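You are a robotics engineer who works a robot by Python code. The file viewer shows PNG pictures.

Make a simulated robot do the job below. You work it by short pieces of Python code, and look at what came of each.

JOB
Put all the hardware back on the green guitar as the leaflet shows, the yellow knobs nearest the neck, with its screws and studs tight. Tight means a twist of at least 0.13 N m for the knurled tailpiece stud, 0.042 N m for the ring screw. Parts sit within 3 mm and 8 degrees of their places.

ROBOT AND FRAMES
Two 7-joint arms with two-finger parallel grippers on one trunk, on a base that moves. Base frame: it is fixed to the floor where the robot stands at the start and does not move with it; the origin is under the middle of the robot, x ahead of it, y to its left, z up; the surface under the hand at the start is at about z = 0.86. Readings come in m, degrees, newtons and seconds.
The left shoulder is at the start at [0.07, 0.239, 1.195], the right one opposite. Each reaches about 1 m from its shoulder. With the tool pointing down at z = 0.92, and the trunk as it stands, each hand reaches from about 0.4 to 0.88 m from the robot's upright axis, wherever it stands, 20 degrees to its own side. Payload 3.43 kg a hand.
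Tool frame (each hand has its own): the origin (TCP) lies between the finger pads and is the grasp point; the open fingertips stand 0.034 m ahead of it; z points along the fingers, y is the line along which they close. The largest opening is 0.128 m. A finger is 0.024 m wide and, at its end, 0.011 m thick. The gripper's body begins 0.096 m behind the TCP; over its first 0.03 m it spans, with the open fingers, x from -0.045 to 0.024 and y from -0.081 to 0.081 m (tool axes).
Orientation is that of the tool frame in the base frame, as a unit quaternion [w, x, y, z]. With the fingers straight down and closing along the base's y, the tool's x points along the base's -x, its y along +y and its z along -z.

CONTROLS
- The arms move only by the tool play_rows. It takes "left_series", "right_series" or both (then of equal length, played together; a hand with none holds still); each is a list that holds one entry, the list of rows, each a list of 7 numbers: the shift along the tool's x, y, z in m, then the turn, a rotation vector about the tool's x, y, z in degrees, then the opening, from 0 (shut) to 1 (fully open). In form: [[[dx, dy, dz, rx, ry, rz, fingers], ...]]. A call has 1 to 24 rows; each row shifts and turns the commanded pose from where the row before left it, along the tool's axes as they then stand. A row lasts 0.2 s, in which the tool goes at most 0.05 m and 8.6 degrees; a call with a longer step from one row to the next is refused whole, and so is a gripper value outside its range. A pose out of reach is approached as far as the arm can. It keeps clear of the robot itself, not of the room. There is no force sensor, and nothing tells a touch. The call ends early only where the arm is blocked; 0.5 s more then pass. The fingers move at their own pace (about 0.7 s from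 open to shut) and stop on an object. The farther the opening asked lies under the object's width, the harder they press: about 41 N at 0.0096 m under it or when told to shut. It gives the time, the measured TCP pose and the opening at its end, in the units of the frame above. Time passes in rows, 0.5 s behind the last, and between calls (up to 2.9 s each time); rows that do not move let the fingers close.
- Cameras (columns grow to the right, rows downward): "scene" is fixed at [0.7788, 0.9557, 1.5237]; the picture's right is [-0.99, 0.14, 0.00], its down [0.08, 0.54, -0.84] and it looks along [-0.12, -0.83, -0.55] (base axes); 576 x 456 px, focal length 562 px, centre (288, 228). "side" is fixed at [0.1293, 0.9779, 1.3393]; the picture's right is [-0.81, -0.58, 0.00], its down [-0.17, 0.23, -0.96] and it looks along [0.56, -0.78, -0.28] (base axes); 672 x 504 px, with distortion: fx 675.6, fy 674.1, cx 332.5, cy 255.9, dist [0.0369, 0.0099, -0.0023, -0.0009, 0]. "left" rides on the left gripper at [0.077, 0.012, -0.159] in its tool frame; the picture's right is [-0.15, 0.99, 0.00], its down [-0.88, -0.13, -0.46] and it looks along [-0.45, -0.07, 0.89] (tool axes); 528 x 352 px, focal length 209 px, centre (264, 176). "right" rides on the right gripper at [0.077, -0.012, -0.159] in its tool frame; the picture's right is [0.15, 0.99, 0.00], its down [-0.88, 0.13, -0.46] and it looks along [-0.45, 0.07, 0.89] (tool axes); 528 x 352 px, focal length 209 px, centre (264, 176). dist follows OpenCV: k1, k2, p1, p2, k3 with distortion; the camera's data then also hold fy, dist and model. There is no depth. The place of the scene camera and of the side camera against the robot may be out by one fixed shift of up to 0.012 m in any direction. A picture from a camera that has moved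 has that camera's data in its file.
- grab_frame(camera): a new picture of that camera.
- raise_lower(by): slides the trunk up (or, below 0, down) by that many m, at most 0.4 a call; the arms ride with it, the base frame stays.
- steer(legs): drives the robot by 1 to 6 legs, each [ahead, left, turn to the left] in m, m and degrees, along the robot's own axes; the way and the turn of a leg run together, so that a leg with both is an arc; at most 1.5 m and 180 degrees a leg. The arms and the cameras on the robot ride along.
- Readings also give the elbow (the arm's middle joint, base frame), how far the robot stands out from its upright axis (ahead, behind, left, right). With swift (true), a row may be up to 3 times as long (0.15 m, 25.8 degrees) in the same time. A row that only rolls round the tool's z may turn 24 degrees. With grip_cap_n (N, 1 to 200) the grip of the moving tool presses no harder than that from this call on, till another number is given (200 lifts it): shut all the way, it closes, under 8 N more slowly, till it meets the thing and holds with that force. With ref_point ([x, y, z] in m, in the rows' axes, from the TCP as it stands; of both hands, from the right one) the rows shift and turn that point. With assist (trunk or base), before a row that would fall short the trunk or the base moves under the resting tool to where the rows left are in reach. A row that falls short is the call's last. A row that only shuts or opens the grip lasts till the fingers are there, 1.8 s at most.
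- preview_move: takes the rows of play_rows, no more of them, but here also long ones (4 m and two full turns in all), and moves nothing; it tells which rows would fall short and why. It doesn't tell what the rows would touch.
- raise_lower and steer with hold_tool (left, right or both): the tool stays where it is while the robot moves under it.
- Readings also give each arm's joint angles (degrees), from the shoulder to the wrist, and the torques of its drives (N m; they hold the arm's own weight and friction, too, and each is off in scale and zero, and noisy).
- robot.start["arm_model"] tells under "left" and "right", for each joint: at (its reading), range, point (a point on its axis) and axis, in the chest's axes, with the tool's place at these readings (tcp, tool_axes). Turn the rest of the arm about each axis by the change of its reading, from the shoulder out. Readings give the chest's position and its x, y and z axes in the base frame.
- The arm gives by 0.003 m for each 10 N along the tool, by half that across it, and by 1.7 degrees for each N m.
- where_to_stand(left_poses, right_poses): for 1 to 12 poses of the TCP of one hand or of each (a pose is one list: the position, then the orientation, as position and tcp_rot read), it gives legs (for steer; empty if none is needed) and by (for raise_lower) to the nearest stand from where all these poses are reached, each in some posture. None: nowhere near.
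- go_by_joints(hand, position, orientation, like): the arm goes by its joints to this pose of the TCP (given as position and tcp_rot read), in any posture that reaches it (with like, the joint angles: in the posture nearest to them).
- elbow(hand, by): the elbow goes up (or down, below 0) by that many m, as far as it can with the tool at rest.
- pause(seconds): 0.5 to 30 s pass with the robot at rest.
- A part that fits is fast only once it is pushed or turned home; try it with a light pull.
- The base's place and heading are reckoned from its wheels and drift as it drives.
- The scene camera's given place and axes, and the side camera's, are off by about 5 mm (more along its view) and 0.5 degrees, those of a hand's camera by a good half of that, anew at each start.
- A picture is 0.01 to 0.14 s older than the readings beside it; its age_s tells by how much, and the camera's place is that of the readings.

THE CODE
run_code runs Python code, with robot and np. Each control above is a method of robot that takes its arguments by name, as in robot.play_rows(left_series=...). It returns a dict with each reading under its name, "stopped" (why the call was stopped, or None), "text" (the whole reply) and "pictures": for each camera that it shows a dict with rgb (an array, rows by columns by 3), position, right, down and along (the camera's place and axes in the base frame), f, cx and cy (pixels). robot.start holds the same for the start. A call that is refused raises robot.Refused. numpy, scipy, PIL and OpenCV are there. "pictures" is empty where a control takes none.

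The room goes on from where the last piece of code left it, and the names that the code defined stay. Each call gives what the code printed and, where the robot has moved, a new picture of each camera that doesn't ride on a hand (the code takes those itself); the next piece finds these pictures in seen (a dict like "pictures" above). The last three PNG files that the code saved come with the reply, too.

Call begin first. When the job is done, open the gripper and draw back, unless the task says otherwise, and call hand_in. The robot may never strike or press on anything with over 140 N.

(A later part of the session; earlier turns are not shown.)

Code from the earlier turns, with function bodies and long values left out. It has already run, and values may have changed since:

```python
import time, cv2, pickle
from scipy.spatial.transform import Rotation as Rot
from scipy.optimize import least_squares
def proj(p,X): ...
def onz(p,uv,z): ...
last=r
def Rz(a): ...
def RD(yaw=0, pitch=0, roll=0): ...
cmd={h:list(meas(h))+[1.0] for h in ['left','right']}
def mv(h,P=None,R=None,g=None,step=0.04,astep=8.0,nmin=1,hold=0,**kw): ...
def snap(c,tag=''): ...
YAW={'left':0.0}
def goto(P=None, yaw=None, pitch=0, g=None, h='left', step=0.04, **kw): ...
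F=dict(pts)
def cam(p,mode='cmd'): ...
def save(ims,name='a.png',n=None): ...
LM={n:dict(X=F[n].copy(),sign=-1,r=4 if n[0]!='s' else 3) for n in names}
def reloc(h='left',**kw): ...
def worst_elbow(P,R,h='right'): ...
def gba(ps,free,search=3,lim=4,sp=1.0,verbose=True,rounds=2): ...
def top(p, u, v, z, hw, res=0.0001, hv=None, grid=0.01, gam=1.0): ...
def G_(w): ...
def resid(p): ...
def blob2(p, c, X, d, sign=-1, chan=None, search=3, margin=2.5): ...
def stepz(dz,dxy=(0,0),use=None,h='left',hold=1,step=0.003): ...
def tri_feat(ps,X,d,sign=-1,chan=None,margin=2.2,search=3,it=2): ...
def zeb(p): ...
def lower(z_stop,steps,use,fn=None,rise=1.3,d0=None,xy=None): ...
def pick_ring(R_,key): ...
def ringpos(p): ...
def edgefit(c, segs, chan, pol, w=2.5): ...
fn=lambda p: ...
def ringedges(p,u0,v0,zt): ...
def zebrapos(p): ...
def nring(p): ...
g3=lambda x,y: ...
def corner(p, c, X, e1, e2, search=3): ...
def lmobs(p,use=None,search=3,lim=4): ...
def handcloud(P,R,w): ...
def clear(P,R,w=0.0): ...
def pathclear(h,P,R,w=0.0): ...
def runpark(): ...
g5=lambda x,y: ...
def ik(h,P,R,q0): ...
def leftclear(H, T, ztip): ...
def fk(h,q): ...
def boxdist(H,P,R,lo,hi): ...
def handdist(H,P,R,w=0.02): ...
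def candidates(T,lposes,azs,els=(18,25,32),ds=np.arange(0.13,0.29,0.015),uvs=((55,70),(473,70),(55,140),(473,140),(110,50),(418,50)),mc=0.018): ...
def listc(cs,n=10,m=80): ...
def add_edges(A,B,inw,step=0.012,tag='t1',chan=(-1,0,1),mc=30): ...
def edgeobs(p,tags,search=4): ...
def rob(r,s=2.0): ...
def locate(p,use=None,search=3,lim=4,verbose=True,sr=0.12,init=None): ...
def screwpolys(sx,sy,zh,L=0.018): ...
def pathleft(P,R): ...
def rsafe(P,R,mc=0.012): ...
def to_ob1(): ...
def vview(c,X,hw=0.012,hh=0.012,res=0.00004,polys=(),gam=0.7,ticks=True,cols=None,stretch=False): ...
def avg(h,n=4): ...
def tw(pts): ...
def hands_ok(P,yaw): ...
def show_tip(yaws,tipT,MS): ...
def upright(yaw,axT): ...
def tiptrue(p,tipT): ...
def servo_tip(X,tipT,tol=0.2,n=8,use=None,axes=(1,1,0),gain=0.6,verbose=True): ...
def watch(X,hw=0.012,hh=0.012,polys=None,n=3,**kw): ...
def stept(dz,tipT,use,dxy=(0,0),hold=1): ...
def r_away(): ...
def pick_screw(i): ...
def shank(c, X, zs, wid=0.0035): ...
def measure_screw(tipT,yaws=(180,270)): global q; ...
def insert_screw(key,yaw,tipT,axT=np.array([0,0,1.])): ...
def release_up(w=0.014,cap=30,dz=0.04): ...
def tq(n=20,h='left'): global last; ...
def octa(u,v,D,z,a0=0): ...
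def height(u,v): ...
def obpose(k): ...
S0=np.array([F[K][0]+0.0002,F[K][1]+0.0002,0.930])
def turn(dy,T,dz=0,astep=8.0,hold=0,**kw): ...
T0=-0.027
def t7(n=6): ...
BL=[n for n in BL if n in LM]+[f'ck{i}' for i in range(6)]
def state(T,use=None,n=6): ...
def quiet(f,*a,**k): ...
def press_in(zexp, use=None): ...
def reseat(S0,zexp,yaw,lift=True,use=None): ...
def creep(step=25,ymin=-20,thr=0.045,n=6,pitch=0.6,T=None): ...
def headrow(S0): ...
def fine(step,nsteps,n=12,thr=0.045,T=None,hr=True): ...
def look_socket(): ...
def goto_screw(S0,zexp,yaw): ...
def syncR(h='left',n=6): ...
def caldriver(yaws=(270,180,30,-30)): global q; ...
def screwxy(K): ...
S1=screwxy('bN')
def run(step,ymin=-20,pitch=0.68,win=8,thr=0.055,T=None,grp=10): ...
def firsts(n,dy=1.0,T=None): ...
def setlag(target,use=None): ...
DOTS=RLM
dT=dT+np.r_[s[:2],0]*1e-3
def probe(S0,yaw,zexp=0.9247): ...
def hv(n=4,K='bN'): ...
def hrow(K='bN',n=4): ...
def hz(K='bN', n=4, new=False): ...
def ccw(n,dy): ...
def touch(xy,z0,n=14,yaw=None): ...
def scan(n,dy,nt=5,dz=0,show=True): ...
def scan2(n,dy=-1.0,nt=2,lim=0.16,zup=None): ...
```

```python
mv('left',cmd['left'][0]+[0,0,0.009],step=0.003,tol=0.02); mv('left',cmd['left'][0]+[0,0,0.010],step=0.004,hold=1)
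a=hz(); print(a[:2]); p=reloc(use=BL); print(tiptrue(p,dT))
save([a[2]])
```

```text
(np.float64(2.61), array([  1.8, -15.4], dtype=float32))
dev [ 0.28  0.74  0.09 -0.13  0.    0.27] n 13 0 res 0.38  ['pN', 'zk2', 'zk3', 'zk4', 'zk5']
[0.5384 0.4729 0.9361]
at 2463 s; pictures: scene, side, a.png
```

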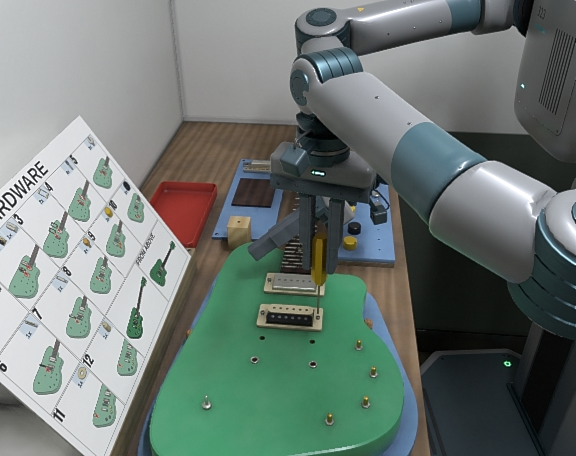

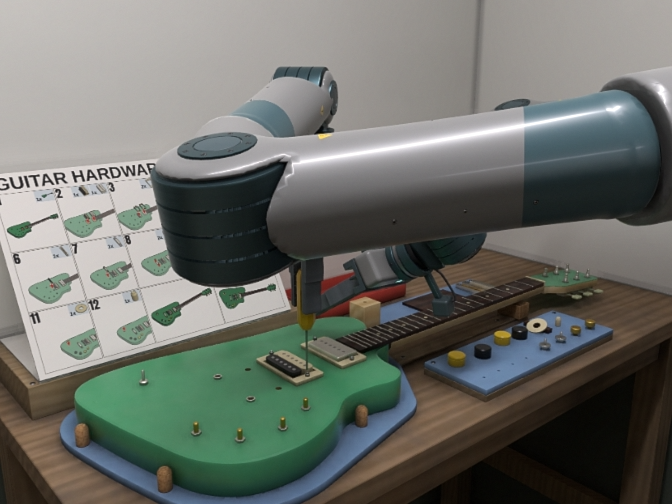

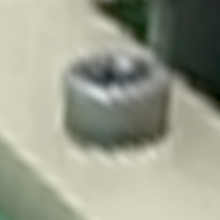

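```python
def avgfix(c,n=6): return np.mean([robot.grab_frame(camera=c)['pictures'][c]['rgb'].astype(np.float32) for i in range(n)],0)
def shifts(a,b,pts,h=9):
    o=[]
    for (x,y) in pts:
        A=cv2.resize(a.astype(np.float32).mean(2)[y-h:y+h,x-h:x+h],None,fx=6,fy=6,interpolation=cv2.INTER_CUBIC); B=cv2.resize(b.astype(np.float32).mean(2)[y-h-3:y+h+3,x-h-3:x+h+3],None,fx=6,fy=6,interpolation=cv2.INTER_CUBIC)
        r=cv2.matchTemplate(B,A,cv2.TM_CCOEFF_NORMED); _,m,_,l=cv2.minMaxLoc(r); o.append(((l[0]-18)/6,(l[1]-18)/6,m))
    return np.array(o).round(2)
SC0=robot.start['pictures']['scene']['rgb']; SD0=robot.start['pictures']['side']['rgb']
SC1=avgfix('scene'); SD1=avgfix('side')
print(shifts(SC0,SC1,[(207,402),(330,419),(367,402),(374,371),(359,345),(255,359),(313,364),(262,338),(312,341),(240,230),(170,215)]))
print(shifts(SD0,SD1,[(143,379),(197,429),(241,435),(284,425),(306,405),(252,398),(218,377),(583,280),(548,277),(165,475),(82,435),(362,415)]))
save([np.uint8(SC0[300:456,130:430]),np.uint8(SC1[300:456,130:430])])
```

```text
[[-1.    0.17  0.98]
 [-1.    0.5   0.88]
 [-0.83  0.5   0.85]
 [-0.67  0.67  0.9 ]
 [-0.5   0.5   0.85]
 [-0.83  0.17  0.93]
 [-0.67  0.17  0.93]
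 [-0.5   0.17  0.89]
 [-0.67  0.33  0.81]
 [ 0.   -0.17  0.72]
 [ 0.    0.    1.  ]]
[[-0.5  -0.33  0.96]
 [-1.17 -0.33  0.93]
 [-1.17  0.    0.96]
 [-1.17  0.    0.98]
 [-1.    0.    0.96]
 [-1.    0.    0.89]
 [-0.67 -0.17  0.92]
 [ 0.83  0.33  0.98]
 [ 0.67  0.33  0.81]
 [-0.17  0.17  0.99]
 [ 0.    0.    1.  ]
 [-0.17 -0.17  0.99]]
at 2463 s; pictures: a.png
```

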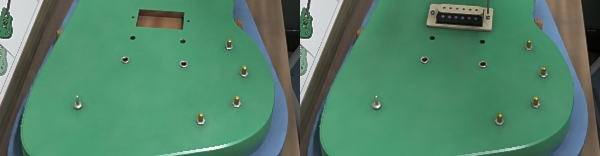

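```python
GL=[n for n in LM if n[:2] in('pN','pF','sN','sF','zk','ck') or n[0]=='d']; LM0={n:LM[n]['X'].copy() for n in GL}; F0={k:v.copy() for k,v in F.items()}
cS=snap('scene'); cD=snap('side')
def sub(a,b,x,y,h=8):
    A=a.astype(np.float32).mean(2)[y-h-4:y+h+4,x-h-4:x+h+4]; B=b.astype(np.float32).mean(2)[y-h-4:y+h+4,x-h-4:x+h+4]
    A=cv2.GaussianBlur(A,(0,0),0.8); B=cv2.GaussianBlur(B,(0,0),0.8); m=np.zeros(A.shape,np.uint8); m[4:-4,4:-4]=1
    cc,M=cv2.findTransformECC(np.ascontiguousarray(A),np.ascontiguousarray(B),np.eye(2,3,dtype=np.float32),cv2.MOTION_TRANSLATION,(3,100,1e-6),m,1); return M[:,2],cc
GP=[('scene',207,402,.925),('scene',330,419,.925),('scene',367,402,.925),('scene',374,371,.925),('scene',359,345,.925),('scene',255,359,.921),('scene',313,364,.921),('scene',262,338,.918),('scene',312,341,.918),
    ('side',143,379,.925),('side',197,429,.925),('side',241,435,.925),('side',284,425,.925),('side',306,405,.925),('side',252,398,.921),('side',218,377,.921),('side',583,280,.91),('side',565,277,.91),('side',500,292,.926),('side',400,327,.926)]
GC=np.array([0.581,0.45,0])
def Gx(X,g): return (np.array(X)-GC)@Rz(g[2]).T+GC+np.array([g[0],g[1],0])*1e-3
def fitG(pts=GP):
    I={'scene':(SC0,avgfix('scene'),cS),'side':(SD0,avgfix('side'),cD)}; O=[]
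    for c,x,y,z in pts:
        try: d,cc=sub(I[c][0],I[c][1],x,y)
        except Exception: continue
        if cc>0.85: O.append((I[c][2],onz(I[c][2],np.array([x,y],float),z),d))
    f=lambda g: np.concatenate([(proj(c,Gx(X,g))-proj(c,X))[0]-d for c,X,d in O])
    s=least_squares(f,np.zeros(3),loss='soft_l1',f_scale=0.1); print('G',s.x.round(3),'n',len(O),'res',np.median(np.abs(s.fun)).round(3)); return s.x
def setG(g):
    global GG,S0,S1
    GG=np.array(g)
    for n in GL: LM[n]['X']=Gx(LM0[n],g)
    for k in F0: F[k]=Gx(F0[k],g)
    S0=screwxy('nN'); S1=screwxy('bN')
g=fitG(); setG(g)
p=snap('left'); locate(p,use=BL); c=cam(p)
for n,uv in lmobs(p,BL): print(n,((onz(c,uv,LM[n]['X'][2])-LM[n]['X'])[:2]*1000).round(2),end=' ')
```

```text
G [ 0.497  0.444 -0.22 ] n 15 res 0.056
dev [ 0.53  0.43  0.04 -0.1  -0.02  0.12] n 13 0 res 0.32  ['zk1', 'zk2', 'zk3', 'zk4', 'zk5']
pN [0.02 0.4 ] pF [-0.29  0.18] sN [0.09 0.26] sF [-0.1   0.05] zk0 [-0.09 -0.41] zk1 [-0.11 -0.56] zk2 [-0.16 -0.72] zk3 [-0.18 -0.81] ck3 [0.27 0.1 ] zk4 [-0.23 -0.82] ck4 [-0.32  0.39] zk5 [-0.1  -0.88] ck5 [0.04 0.09]
at 2463 s; pictures: none, as the robot has not moved
```

```python
mv('left',cmd['left'][0]+[0,0,0.012],step=0.006)
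rsafe(*obpose('nN'))
ps=[]
for (u,v,z,yaw) in [(0.55,0.47,0.95,270),(0.56,0.47,0.95,225),(0.57,0.47,0.95,180),(0.58,0.47,0.96,135),(0.58,0.49,0.96,90),(0.58,0.47,0.96,45),(0.60,0.47,0.95,0),(0.61,0.44,0.96,-20)]:
    P=np.array([u,v,z])-RD(yaw)@dT; d=hands_ok(P,yaw)
    if d<0.015: print('skip',yaw,d); continue
    goto(P,yaw); mv('left',hold=1); p=avg('left',3); locate(p,use=BL); ps.append(p)
gba(ps,[n for n in GL if n[:2] in('zk','ck')])
def keepLM():
    for n in GL:
        if n[:2] in('zk','ck'): LM0[n]=(LM[n]['X']-GC-np.array([GG[0],GG[1],0])*1e-3)@Rz(GG[2])+GC
keepLM()
```

```text
dev [ 0.08 -0.53 -0.75 -0.13  0.09  0.31] n 10 0 res 0.21  ['pN', 'pF']
dev [ 0.76 -0.47  2.94 -0.27 -0.16  0.05] n 15 0 res 0.33  ['zk1', 'zk2', 'zk3', 'zk4', 'zk5']
dev [ 0.09 -0.02  3.92 -0.29 -0.2   0.3 ] n 13 0 res 0.29  ['pF', 'sN', 'sF', 'd5', 'ck4', 'ck5']
dev [-0.28  0.08  3.39 -0.17  0.05  0.1 ] n 9 0 res 0.19  ['pF', 'sF', 'ck4', 'ck5']
dev [-0.14 -0.27  5.81 -0.13  0.09  0.19] n 13 0 res 0.17  ['pN', 'pF']
dev [-1.18 -1.03  2.91 -0.13 -0.04  0.24] n 14 0 res 0.25  ['sN', 'zk0', 'zk1', 'zk2', 'zk3']
dev [-0.62  0.01  3.18  0.05 -0.05 -0.06] n 16 0 res 0.25  ['zk0', 'zk1', 'zk2', 'zk3', 'zk4', 'zk5']
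dev [-0.29  0.41  2.88 -0.1  -0.25  0.  ] n 16 0 res 0.24  ['zk0', 'zk1', 'zk2', 'zk3', 'zk4', 'zk5']
zk0 [0.557  0.4814 0.9299] 7 0.07
ck0 [0.557  0.3926 0.931 ] 3 0.01
zk1 [0.5669 0.4814 0.9302] 8 0.05
ck1 [0.5671 0.3924 0.9306] 5 0.09
zk2 [0.5769 0.4813 0.9299] 8 0.04
ck2 [0.5771 0.3925 0.9308] 5 0.05
zk3 [0.5869 0.4812 0.9299] 8 0.05
ck3 [0.587  0.3925 0.9306] 6 0.13
zk4 [0.5969 0.4811 0.9299] 7 0.03
ck4 [0.5971 0.3924 0.9305] 7 0.11
zk5 [0.6069 0.4811 0.9299] 7 0.07
ck5 [0.6071 0.3924 0.9301] 7 0.09
929 left 10 [-0.27 -1.01  1.24 -0.02  0.04  0.24]
930 left 15 [ 1.15 -1.11  2.86 -0.16 -0.11  0.21]
931 left 13 [ 0.45 -0.89  2.72 -0.24 -0.03  0.47]
932 left 9 [-0.42 -1.16  3.11 -0.06  0.02 -0.02]
933 left 12 [-0.16 -0.72  3.08 -0.12  0.03  0.46]
934 left 14 [-0.49 -1.26  2.22 -0.15  0.03  0.2 ]
935 left 16 [-0.29 -0.23  2.93  0.11  0.01  0.12]
936 left 16 [ 0.59 -0.13  2.73  0.05 -0.04  0.14]
at 2483 s; pictures: scene, side
```

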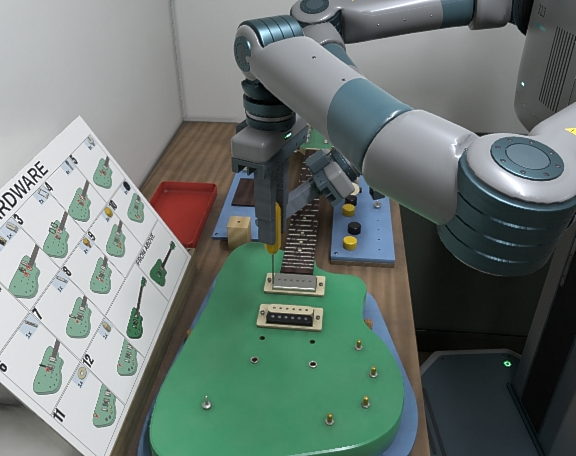

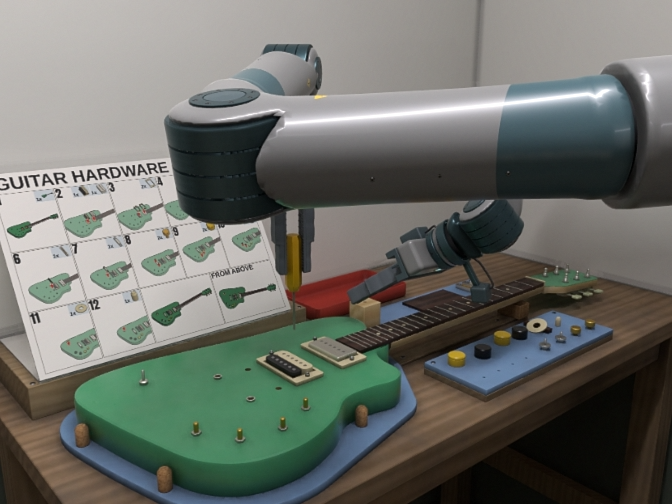

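```python
reloc(use=BL); MS2=np.array([0.555,0.405,0.945])
print([round(hands_ok(MS2-RD(y)@dT,y),3) for y in (-20,60,180,270)])
q=avg('right',3); locate(q,use=DOTS,search=4,lim=6,sr=0.2,init=[1,0.5,-3.4,0.8,-0.1,-0.4])
s=caldriver((-20,60,180,270)); print(dT)
```

```text
dev [ 0.17 -0.07  2.85  0.03 -0.2   0.16] n 16 0 res 0.07  []
[np.float64(0.037), np.float64(0.047), np.float64(0.037), np.float64(0.045)]
dev [ 1.11 -0.54 -4.02  0.62  0.09 -0.39] n 8 0 res 0.23  []
dev [-1.16 -0.51 -0.23  0.1  -0.07  0.13] n 11 0 res 0.11  []
dev [ 1.14 -0.68 -3.94  0.7   0.22 -0.4 ] n 9 0 res 0.29  ['d6', 'ck0', 'ck5']
-20 [0.2894 3.3826] [ 0.11 -0.01  0.11]
dev [-0.41 -0.59 -0.65 -0.21 -0.04  0.05] n 7 0 res 0.1  []
60 [-0.0282  3.4804] [-0.25 -0.05 -0.16]
dev [ 0.38 -0.71  0.05 -0.16 -0.07  0.12] n 14 0 res 0.07  []
180 [-0.0033  2.4084] [-0.23 -0.03 -0.06]
dev [ 0.12  0.    0.24 -0.23 -0.02  0.26] n 13 0 res 0.05  []
270 [0.0437 3.9543] [-0.32 -0.04  0.08]
corr [-0.1411  0.0201  0.0525] [-0.0995  0.0667 -0.0596  0.0924]
[ 0.0003 -0.0004  0.1194]
at 2495 s; pictures: scene, side, a.png
```

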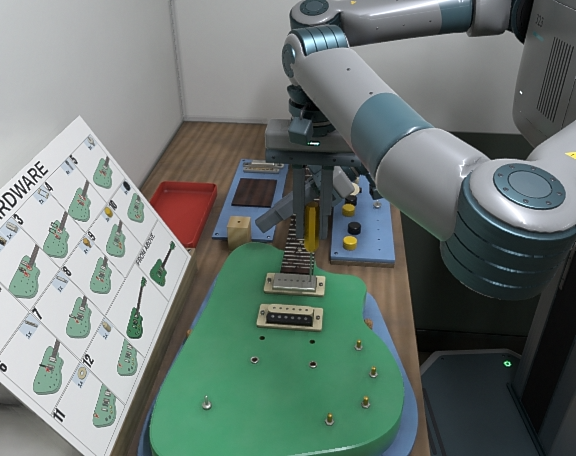

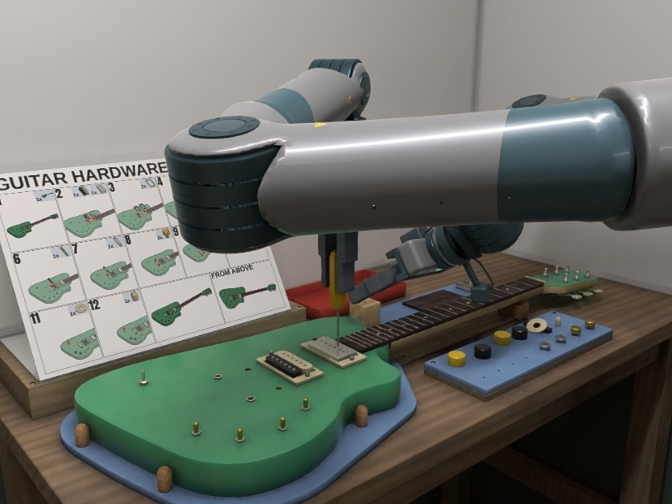

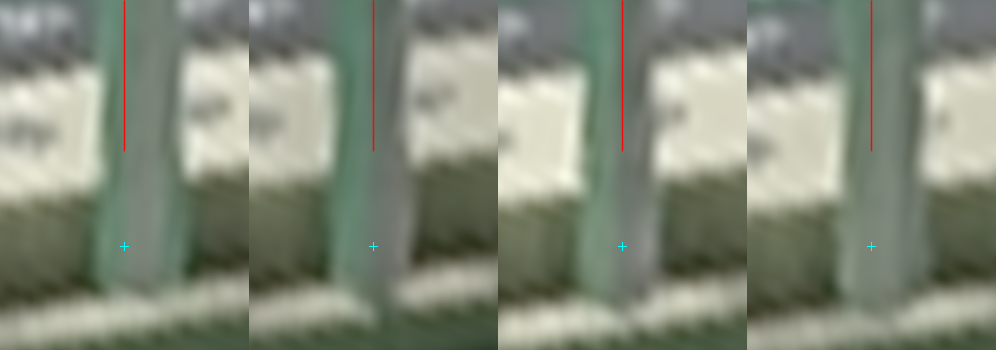

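```python
_,vv=vview(cam(q),MS2,0.005,0.001); rt=vv['right']
A=np.array([np.r_[(RD(y).T@rt)[:2],1] for y in (-20,60,180,270)]); B=np.array([0.78,-0.08,-0.06,0.46]); s=np.linalg.lstsq(A,B,rcond=None)[0]; print(s,A@s-B)
dT[:2]+=s[:2]*1e-3; dT[2]=0.1215; print(dT)
u,v=F['nN'][:2]
p=touch((u,v+0.012),0.928,yaw=270)
zr_=p['tip'][2]
p=touch((u-0.0026,v),0.932,yaw=270)
a=hz('nN',new=True); print(a[:2]); save([a[2]])
```

```text
[-0.4801  0.1989  0.1909] [-0.1388  0.0937 -0.0836  0.1286]
[-0.0002 -0.0002  0.1215]
[0.539  0.4049 0.9249] [(27.4, 0.2), (27.0, 0.6), (25.6, -0.0), (25.3, 0.5), (24.9, 0.9), (24.8, 1.6), (24.9, 2.5)]
[0.536  0.3922 0.9287] [(31.6, 0.4), (30.2, -0.2), (29.9, 0.3), (28.9, 0.1), (28.8, 0.8), (28.7, 1.5), (28.7, 2.3)]
(np.float64(2.69), array([ 0., -0.], dtype=float32))
at 2509 s; pictures: scene, side, a.png
```

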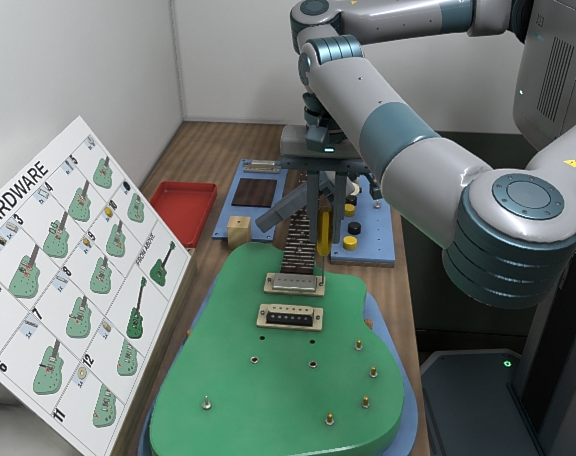

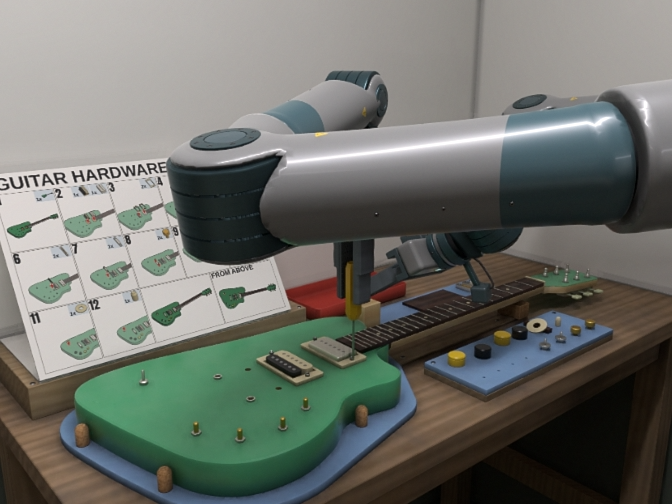

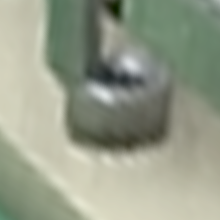

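```python
dT[2]=0.1220
def find_socket(K,zrim,yaws=(275,260,245,230,267,252,237,222)):
    for y in yaws:
        p=touch(screwxy(K)[:2],zrim+0.002,yaw=y)
        if p['tip'][2]<zrim-0.0010: print('in at',y); return p
    return None
p=find_socket('nN',0.9282)
a=hz('nN'); print(a[:2]); save([a[2]])
```

```text
[0.5389 0.3923 0.9262] [(29.6, 1.0), (28.2, 0.4), (28.0, 1.0), (27.2, 1.0), (26.0, 0.6), (26.2, 1.6), (26.2, 2.4)]
in at 275
(np.float64(2.67), array([-3.5, -1.7], dtype=float32))
at 2520 s; pictures: scene, side, a.png
```

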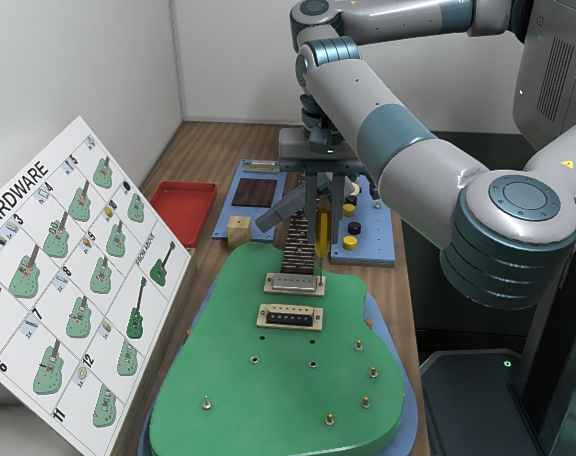

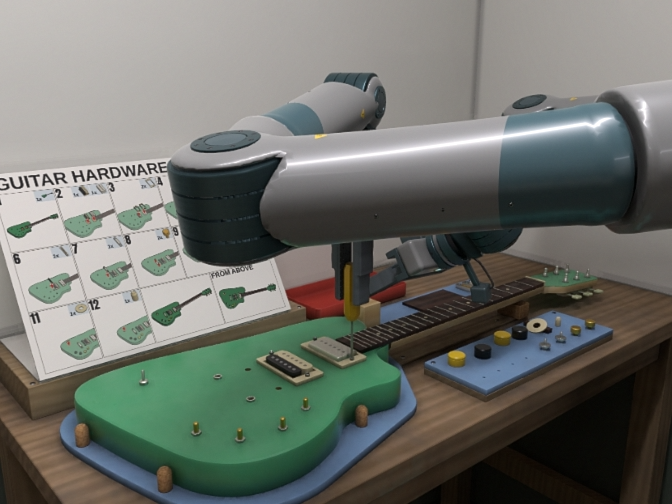

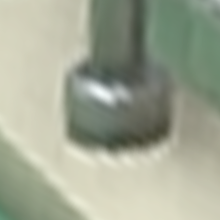

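```python
for L in (5,9): setlag(L)
o=scan2(50,dy=-1.5,zup=27.6); print(o[:,6].mean(),o[:,7].mean())
a=hz('nN'); print(a[:2]); save([a[2]])
```

```text
yaw 273.5 z 25.9 lag   0.6  -1.3   9.0 rz  0.33 first -0.003 tq -0.026 
yaw 272.0 z 26.0 lag   0.6  -1.4   9.0 rz  0.34 first -0.103 tq -0.030 
yaw 270.5 z 25.6 lag   0.6  -1.4   8.7 rz  0.33 first  0.017 tq  0.004 
yaw 269.0 z 25.7 lag   0.6  -1.4   8.7 rz  0.24 first -0.143 tq -0.070 
yaw 267.5 z 25.9 lag   0.6  -1.5   8.9 rz  0.41 first -0.113 tq -0.030 
yaw 266.0 z 25.9 lag   0.6  -1.5   8.9 rz  0.48 first -0.023 tq -0.046 
yaw 264.5 z 26.1 lag   0.5  -1.4   9.1 rz  0.44 first -0.033 tq -0.020 
yaw 263.0 z 26.0 lag   0.5  -1.4   9.1 rz  0.34 first -0.073 tq -0.066 
yaw 261.5 z 25.9 lag   0.5  -1.5   8.9 rz  0.49 first  0.027 tq -0.023 
yaw 260.0 z 25.9 lag   0.6  -1.5   8.9 rz  0.38 first -0.033 tq -0.030 
yaw 258.5 z 26.0 lag   0.6  -1.5   9.0 rz  0.40 first -0.043 tq -0.053 
yaw 257.0 z 25.9 lag   0.6  -1.4   8.9 rz  0.42 first -0.063 tq -0.083 
yaw 255.5 z 26.0 lag   0.6  -1.5   9.0 rz  0.42 first -0.103 tq -0.053 
yaw 254.0 z 25.9 lag   0.6  -1.4   9.0 rz  0.49 first -0.083 tq -0.080 
yaw 252.5 z 26.0 lag   0.6  -1.4   9.0 rz  0.38 first -0.193 tq -0.090 
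yaw 251.0 z 25.8 lag   0.6  -1.4   8.8 rz  0.42 first -0.093 tq -0.073 
yaw 249.5 z 25.7 lag   0.6  -1.4   8.7 rz  0.59 first -0.113 tq -0.066 
yaw 248.0 z 25.9 lag   0.6  -1.4   9.0 rz  0.54 first -0.043 tq -0.056 
yaw 246.5 z 25.9 lag   0.6  -1.4   8.9 rz  0.53 first -0.093 tq -0.063 
yaw 245.0 z 26.1 lag   0.6  -1.4   9.1 rz  0.64 first -0.103 tq -0.043 
yaw 243.5 z 25.7 lag   0.6  -1.4   8.7 rz  0.61 first -0.083 tq -0.050 
yaw 242.0 z 25.8 lag   0.6  -1.3   8.8 rz  0.57 first -0.103 tq -0.046 
yaw 240.5 z 25.7 lag   0.7  -1.4   8.7 rz  0.58 first -0.143 tq -0.076 
yaw 239.0 z 25.9 lag   0.6  -1.4   8.9 rz  0.56 first -0.083 tq -0.046 
yaw 237.5 z 25.8 lag   0.7  -1.4   8.8 rz  0.62 first -0.083 tq -0.066 
yaw 236.0 z 26.0 lag   0.7  -1.4   9.1 rz  0.54 first -0.103 tq -0.113 
yaw 234.5 z 25.7 lag   0.6  -1.3   8.7 rz  0.54 first -0.113 tq -0.086 
yaw 233.0 z 25.4 lag   0.6  -1.3   8.5 rz  0.53 first -0.103 tq -0.103 
yaw 231.5 z 25.5 lag   0.7  -1.3   8.6 rz  0.61 first -0.203 tq -0.136 
yaw 230.0 z 25.5 lag   0.8  -1.4   8.5 rz  0.61 first -0.063 tq -0.040 
yaw 228.5 z 25.8 lag   0.8  -1.4   8.9 rz  0.55 first -0.093 tq -0.080 
yaw 227.0 z 25.3 lag   0.6  -1.3   8.3 rz  0.58 first -0.053 tq -0.066 
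yaw 225.5 z 25.5 lag   0.7  -1.2   8.5 rz  0.61 first -0.053 tq -0.050 
yaw 224.0 z 25.3 lag   0.8  -1.4   8.4 rz  0.64 first -0.143 tq -0.140 
yaw 222.5 z 25.5 lag   0.9  -1.4   8.5 rz  0.76 first -0.023 tq -0.033 
yaw 221.0 z 25.4 lag   0.7  -1.3   8.4 rz  0.66 first -0.093 tq -0.063 
yaw 219.5 z 25.5 lag   0.8  -1.4   8.6 rz  0.66 first -0.063 tq -0.066 
yaw 218.0 z 25.6 lag   0.7  -1.3   8.6 rz  0.42 first -0.063 tq -0.033 
yaw 216.5 z 25.4 lag   0.7  -1.3   8.4 rz  0.51 first -0.123 tq -0.110 
yaw 215.0 z 25.2 lag   0.8  -1.3   8.2 rz  0.64 first -0.023 tq -0.033 
yaw 213.5 z 25.2 lag   0.8  -1.3   8.3 rz  0.52 first -0.123 tq -0.040 
yaw 212.0 z 25.1 lag   0.8  -1.3   8.2 rz  0.60 first -0.103 tq -0.083 
yaw 210.5 z 25.3 lag   0.8  -1.3   8.3 rz  0.59 first -0.103 tq -0.026 
yaw 209.0 z 25.4 lag   0.8  -1.2   8.5 rz  0.56 first -0.043 tq -0.033 
yaw 207.5 z 24.8 lag   0.8  -1.2   7.9 rz  0.54 first -0.043 tq -0.083 
yaw 206.0 z 25.3 lag   0.8  -1.2   8.3 rz  0.53 first -0.023 tq -0.046 
yaw 204.5 z 25.0 lag   0.8  -1.2   8.0 rz  0.67 first -0.133 tq -0.066 
yaw 203.0 z 25.2 lag   0.8  -1.2   8.3 rz  0.59 first -0.053 tq -0.013 
yaw 201.5 z 24.8 lag   0.9  -1.2   7.9 rz  0.52 first -0.083 tq -0.103 
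yaw 200.0 z 25.2 lag   0.6  -1.1   8.2 rz  0.41 first -0.083 tq -0.060 
-0.08020000000000001 -0.05973333333333335
(np.float64(2.43), array([3.9, 9.8], dtype=float32))
at 2608 s; pictures: scene, side, a.png
```

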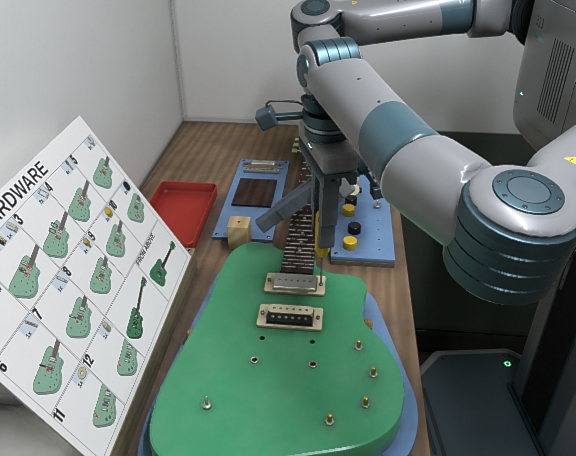

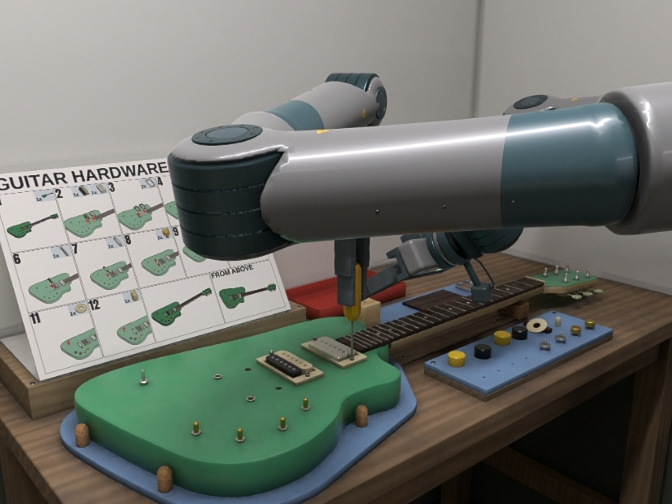

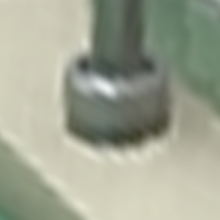

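```python
def key_out(back=5):
    p=state(dT,n=1); d=p['lag'][2]-0.5
    if d>0: mv('left',cmd['left'][0]+[0,0,d*1e-3],step=0.003,tol=0.02); state.d[2]-=d
    if back: turn(back,dT,hold=1)
    for k in range(14):
        p=quiet(stept,1.0,dT,BL); print((round(p['tip'][2]*1000-900,1),round(p['lag'][2],1)),end=' ')
        if p['tip'][2]>0.933: print(); return True
        if p['lag'][2]<-2.0: print('stuck'); return False
    return False
ok=key_out(6); a=hz('nN'); print(a[:2]); save([a[2]])
```

```text
Traceback (most recent call last):
  File "code131", line 10, in <module>
    ok=key_out(6); a=hz('nN'); print(a[:2]); save([a[2]])
  File "code131", line 2, in key_out
    p=state(dT,n=1); d=p['lag'][2]-0.5
  File "code85", line 16, in state
    t=tiptrue(p,T); tc=cmd['left'][0]+cmd['left'][1]@T; tor=t7(n)
                                                            ~~^^^
  File "code85", line 9, in t7
    v=[last['left_joint torques'][6]]+list(tq(n-1)[:,6]); return np.mean(v)-T0
                                           ~~~~~~~^^^^^
IndexError: too many indices for array: array is 1-dimensional, but 2 were indexed
at 2608 s; pictures: none, as the robot has not moved
```

```python
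def t7(n=6):
    v=[last['left_joint torques'][6]]+(list(tq(n-1)[:,6]) if n>1 else []); return np.mean(v)-T0
ok=key_out(6); a=hz('nN'); print(a[:2]); save([a[2]])
```

```text
yaw 200 tip [0.539  0.3925 0.9253] lag [ 0.6 -1.1  8.3] rz 0.32 tq -0.043 w 0.0227
(np.float64(25.5), np.float64(-0.2)) (np.float64(26.6), np.float64(-0.1)) (np.float64(27.5), np.float64(-0.3)) (np.float64(28.3), np.float64(-0.5)) (np.float64(29.1), np.float64(-0.7)) (np.float64(30.1), np.float64(-0.7)) (np.float64(31.5), np.float64(-0.3)) (np.float64(32.3), np.float64(-0.4)) (np.float64(33.1), np.float64(-0.7)) 
(np.float64(2.42), array([-1.4,  5.4], dtype=float32))
at 2614 s; pictures: scene, side, a.png
```

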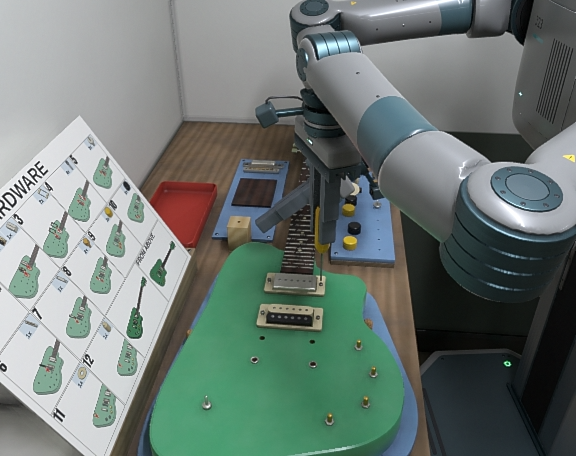

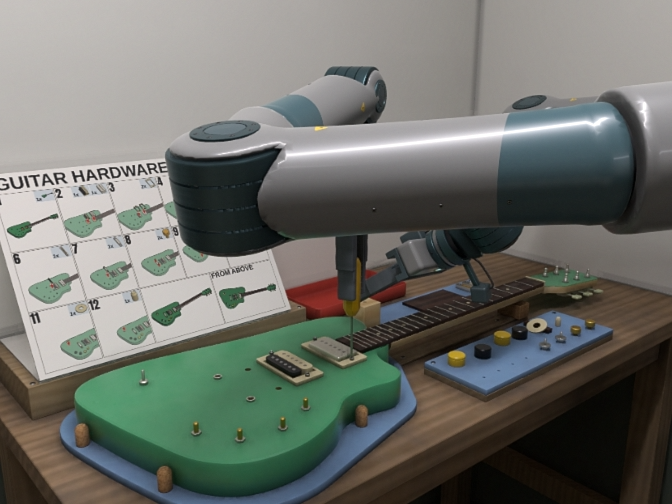

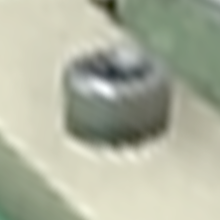

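```python
p=touch((0.5390,0.3925),0.930,yaw=266)
o=scan2(30,dy=-1.5,zup=27.6,nt=2); print(o[:,6].mean(),o[:,7].mean())
a=hz('nN'); print(a[:2]); save([a[2]])
```

```text
[0.5393 0.3925 0.9249] [(27.4, -0.2), (27.0, 0.2), (26.7, 0.7), (25.6, 0.4), (25.4, 1.0), (24.7, 1.1), (24.9, 2.1)]
yaw 264.5 z 24.8 lag   0.2   0.1   2.0 rz  0.67 first -0.083 tq -0.026 
yaw 263.0 z 25.1 lag   0.2   0.1   2.3 rz  0.43 first -0.133 tq -0.076 
yaw 261.5 z 24.7 lag   0.2   0.1   1.9 rz  0.54 first -0.103 tq -0.043 
yaw 260.0 z 24.8 lag   0.1   0.1   2.0 rz  0.61 first -0.103 tq  0.000 
yaw 258.5 z 24.9 lag   0.2   0.1   2.1 rz  0.64 first -0.113 tq -0.053 
yaw 257.0 z 24.7 lag   0.2   0.1   1.9 rz  0.63 first  0.087 tq -0.010 
yaw 255.5 z 25.0 lag   0.2   0.1   2.2 rz  0.34 first -0.053 tq -0.040 
yaw 254.0 z 25.2 lag   0.3   0.1   2.4 rz  0.43 first -0.043 tq  0.014 
yaw 252.5 z 24.8 lag   0.2   0.1   2.0 rz  0.54 first -0.083 tq -0.046 
yaw 251.0 z 25.0 lag   0.2   0.1   2.2 rz  0.58 first  0.017 tq  0.017 
yaw 249.5 z 25.0 lag   0.2   0.1   2.2 rz  0.59 first -0.073 tq -0.026 
yaw 248.0 z 24.9 lag   0.2   0.1   2.1 rz  0.59 first -0.063 tq -0.013 
yaw 246.5 z 25.0 lag   0.2   0.1   2.2 rz  0.54 first  0.017 tq -0.040 
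yaw 245.0 z 24.8 lag   0.1   0.1   2.0 rz  0.61 first -0.003 tq  0.020 
yaw 243.5 z 24.9 lag   0.3   0.1   2.1 rz  0.65 first  0.057 tq  0.034 
yaw 242.0 z 25.1 lag   0.2   0.1   2.3 rz  0.57 first -0.003 tq -0.003 
yaw 240.5 z 24.9 lag   0.2   0.1   2.1 rz  0.53 first -0.033 tq  0.010 
yaw 239.0 z 25.2 lag   0.4   0.0   2.4 rz  0.46 first -0.093 tq -0.036 
yaw 237.5 z 24.7 lag   0.3   0.1   1.9 rz  0.27 first -0.013 tq -0.066 
yaw 236.0 z 25.2 lag   0.4  -0.1   2.4 rz  0.51 first -0.033 tq  0.004 
yaw 234.5 z 24.8 lag   0.2   0.1   2.0 rz  0.48 first  0.017 tq -0.036 
yaw 233.0 z 24.7 lag   0.2  -0.0   1.9 rz  0.34 first  0.087 tq  0.084 
yaw 231.5 z 25.0 lag   0.3   0.0   2.2 rz  0.54 first -0.053 tq -0.006 
yaw 230.0 z 25.1 lag   0.4   0.0   2.3 rz  0.66 first -0.133 tq -0.086 
yaw 228.5 z 24.7 lag   0.2   0.1   1.9 rz  0.64 first  0.067 tq  0.014 
yaw 227.0 z 25.2 lag   0.3  -0.0   2.4 rz  0.57 first -0.043 tq -0.040 
yaw 225.5 z 26.0 lag   0.1  -0.1   3.2 rz  0.46 first -0.003 tq  0.010 
yaw 224.0 z 24.7 lag   0.4  -0.1   1.9 rz  0.62 first  0.007 tq -0.023 
yaw 222.5 z 25.0 lag   0.3  -0.0   2.2 rz  0.64 first -0.033 tq -0.013 
yaw 221.0 z 24.9 lag   0.4  -0.0   2.1 rz  0.57 first -0.053 tq -0.020 
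-0.03300000000000001 -0.01655555555555556
(np.float64(2.4), array([-4.4,  4.8], dtype=float32))
at 2678 s; pictures: scene, side, a.png
```

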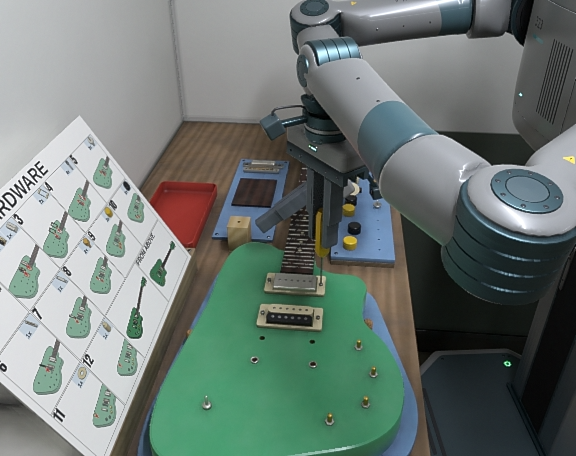

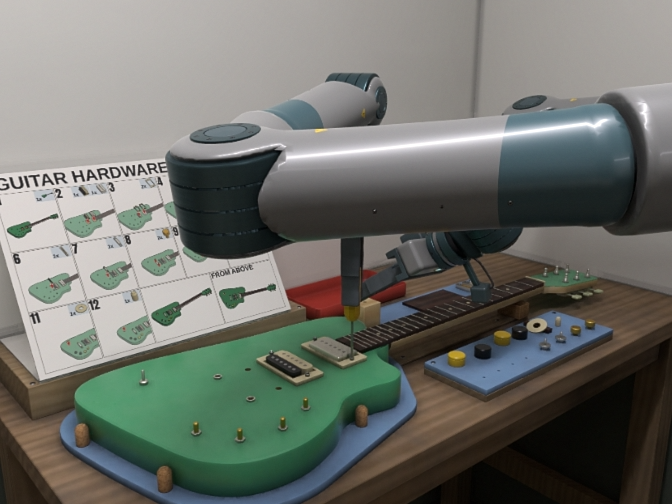

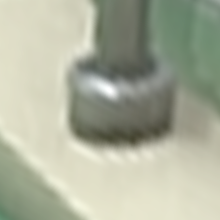

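```python
ok=key_out(7); print(YAW)
ims=[hz('nN',n=8)[2]]
p=touch((0.5392,0.3925),0.930,yaw=228); ok=key_out(0)
p=touch((0.5392,0.3925),0.930,yaw=258); ok=key_out(0)
ims.append(hz('nN',n=8)[2]); save(ims)
```

```text
yaw 221 tip [0.5394 0.3923 0.925 ] lag [ 0.4 -0.1  2.2] rz 0.54 tq 0.037 w 0.0227
(np.float64(25.0), np.float64(-0.6)) (np.float64(25.2), np.float64(-1.3)) (np.float64(25.6), np.float64(-1.9)) (np.float64(29.5), np.float64(1.0)) (np.float64(30.0), np.float64(0.5)) (np.float64(30.8), np.float64(0.3)) (np.float64(31.4), np.float64(-0.1)) (np.float64(32.1), np.float64(-0.4)) (np.float64(33.4), np.float64(-0.1)) 
{'left': 228.0, 'right': 0}
[0.5393 0.3924 0.926 ] [(29.4, 1.0), (28.6, 1.0), (27.4, 0.6), (27.1, 1.1), (25.5, 0.3), (25.2, 0.8), (26.0, 2.4)]
yaw 228 tip [0.5393 0.3924 0.926 ] lag [ 0.5 -0.1  2.4] rz 0.59 tq -0.053 w 0.0227
(np.float64(26.8), np.float64(0.3)) (np.float64(27.5), np.float64(0.0)) (np.float64(28.9), np.float64(0.3)) (np.float64(29.7), np.float64(0.2)) (np.float64(30.4), np.float64(-0.1)) (np.float64(31.1), np.float64(-0.4)) (np.float64(32.4), np.float64(-0.1)) (np.float64(33.7), np.float64(0.1)) 
[0.5392 0.3924 0.925 ] [(27.6, -0.0), (27.3, 0.5), (26.4, 0.4), (25.2, -0.0), (25.2, 0.8), (25.1, 1.5), (25.0, 2.2)]
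yaw 258 tip [0.5392 0.3924 0.925 ] lag [0.2 1.1 2.2] rz 0.49 tq 0.047 w 0.0227
(np.float64(25.1), np.float64(-0.4)) (np.float64(26.0), np.float64(-0.5)) (np.float64(27.1), np.float64(-0.4)) (np.float64(29.1), np.float64(0.6)) (np.float64(29.2), np.float64(-0.3)) (np.float64(30.0), np.float64(-0.5)) (np.float64(31.1), np.float64(-0.4)) (np.float64(33.2), np.float64(0.7))
at 2712 s; pictures: scene, side, a.png
```

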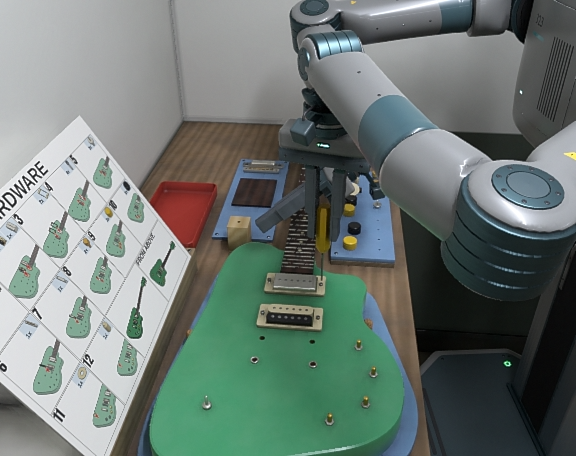

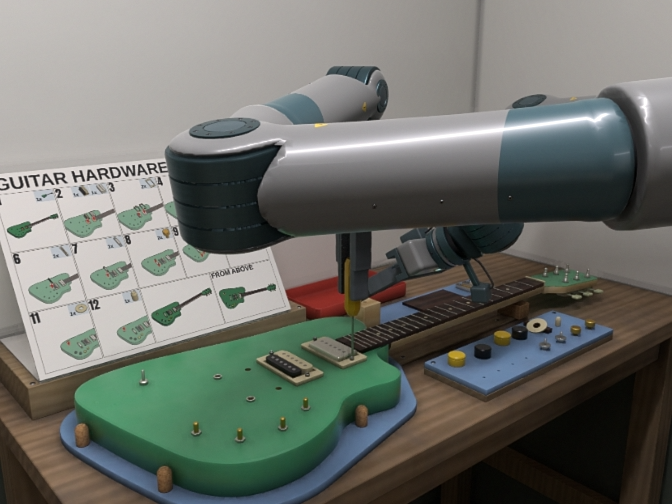

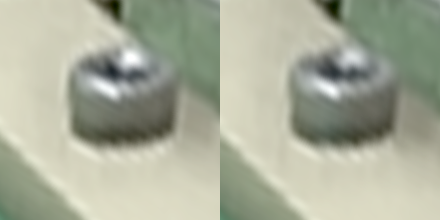

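```python
mv('left',cmd['left'][0]+[0,0,0.015],step=0.008)
LAWAY=np.array([0.56,0.53,0.96]); goto(LAWAY-RD(270)@dT,270)
Tn=np.array([*F['nN'][:2],0.928])
C=candidates(Tn,[(cmd['left'][0],cmd['left'][1])],azs=(215,230,245,260,275),els=(35,45,55),ds=np.arange(0.08,0.2,0.01),uvs=((470,50),(490,40),(58,50),(38,40)))
q0=np.array(last['right_joint angles']) if 'right_joint angles' in last else None
print([k for k in last if 'right' in k]); R0=cmd['right'][1]; k=0
for c in C:
    ang=np.degrees(np.linalg.norm(Rot.from_matrix(R0.T@c[7]).as_rotvec()))
    if ang<45 and worst_elbow(c[6],c[7])[0]>-0.32:
        print(np.round(c[0],2),c[1:6],c[6].round(3),round(ang),np.round(worst_elbow(c[6],c[7]),2),round(clear(c[6],c[7]),3)); k+=1
        if k>12: break
```

```text
['right_position', 'right_tcp_rot', 'right_gripper_width', 'right_joint angles', 'right_joint torques', 'right_elbow']
4.27 (245, 45, (490, 40), 30, np.float64(0.1)) [0.655 0.429 0.994] 39 [0.03 0.59] 0.016
3.88 (215, 35, (490, 40), 60, np.float64(0.11)) [0.641 0.321 0.987] 29 [0.04 0.6 ] 0.019
3.88 (215, 45, (490, 40), 30, np.float64(0.11)) [0.651 0.37  1.005] 38 [0.07 0.62] 0.021
3.88 (215, 45, (490, 40), 45, np.float64(0.11)) [0.651 0.339 0.987] 32 [0.06 0.62] 0.018
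3.88 (230, 35, (490, 40), 60, np.float64(0.11)) [0.656 0.351 0.988] 20 [0.02 0.58] 0.019
3.88 (230, 45, (490, 40), 30, np.float64(0.11)) [0.654 0.396 1.003] 36 [0.05 0.6 ] 0.022
3.88 (230, 55, (490, 40), 15, np.float64(0.11)) [0.66 0.41 0.99] 42 [0.07 0.62] 0.02
3.88 (245, 35, (490, 40), 60, np.float64(0.11)) [0.661 0.385 0.99 ] 21 [-0.    0.57] 0.018
3.88 (260, 35, (490, 40), 60, np.float64(0.11)) [0.658 0.419 0.992] 32 [-0.03  0.57] 0.017
3.59 (215, 35, (470, 50), 60, np.float64(0.11)) [0.641 0.33  0.984] 27 [0.04 0.6 ] 0.017
3.59 (215, 45, (470, 50), 30, np.float64(0.11)) [0.649 0.378 1.   ] 38 [0.07 0.62] 0.021
3.59 (230, 35, (470, 50), 60, np.float64(0.11)) [0.654 0.361 0.987] 21 [0.02 0.58] 0.018
3.59 (230, 45, (470, 50), 30, np.float64(0.11)) [0.65  0.405 0.999] 38 [0.05 0.6 ] 0.021
at 2715 s; pictures: scene, side
```

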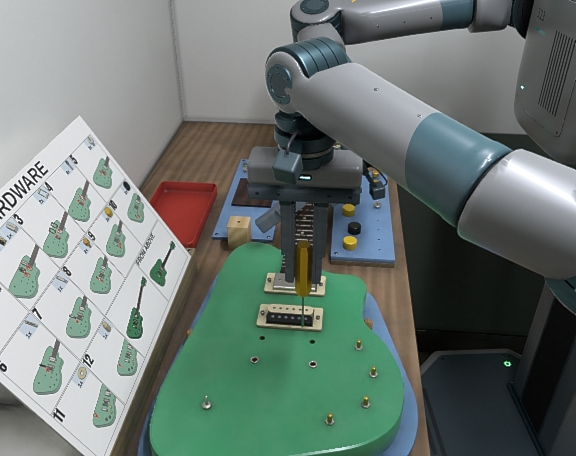

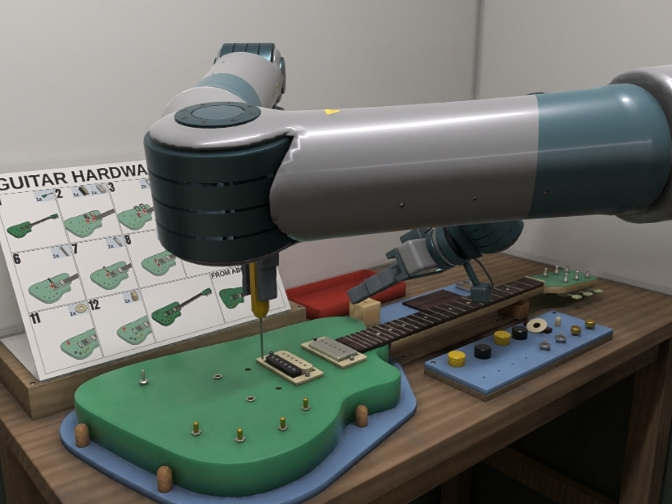

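```python
CL=[c for c in C if c[1:5]==(230,45,(490,40),30)][0]
qn=dict(q)
def closeup(K,n=8,res=0.00002,hw=0.005):
    q2=avg('right',n); q2['dev']=np.array([1,-0.5,-3.5,0.6,0.1,-0.4])
    X=np.array([*F[K][:2],0.9282]); im=top(q2,X[0],X[1],X[2],hw*2,res*2,gam=0.8)
    g=im.astype(float); m=cv2.GaussianBlur(((g[...,0]-g[...,2])<12).astype(np.float32)*(g.mean(2)<150),(0,0),15); y,x=np.unravel_index(np.argmax(m[125:375,125:375]),(250,250))
    X[:2]+=np.array([x-125,125-y])*res*2
    return top(q2,X[0],X[1],X[2],hw,res,gam=0.8),vview(cam(q2),X,hw,hw,res,gam=0.8)[0]
rsafe(CL[6]+[0,-0.02,0.02],CL[7]); rsafe(CL[6],CL[7]); mv('right',hold=2)
a1=closeup('nN'); save(a1)
```

```text
at 2718 s; pictures: scene, side, a.png
```

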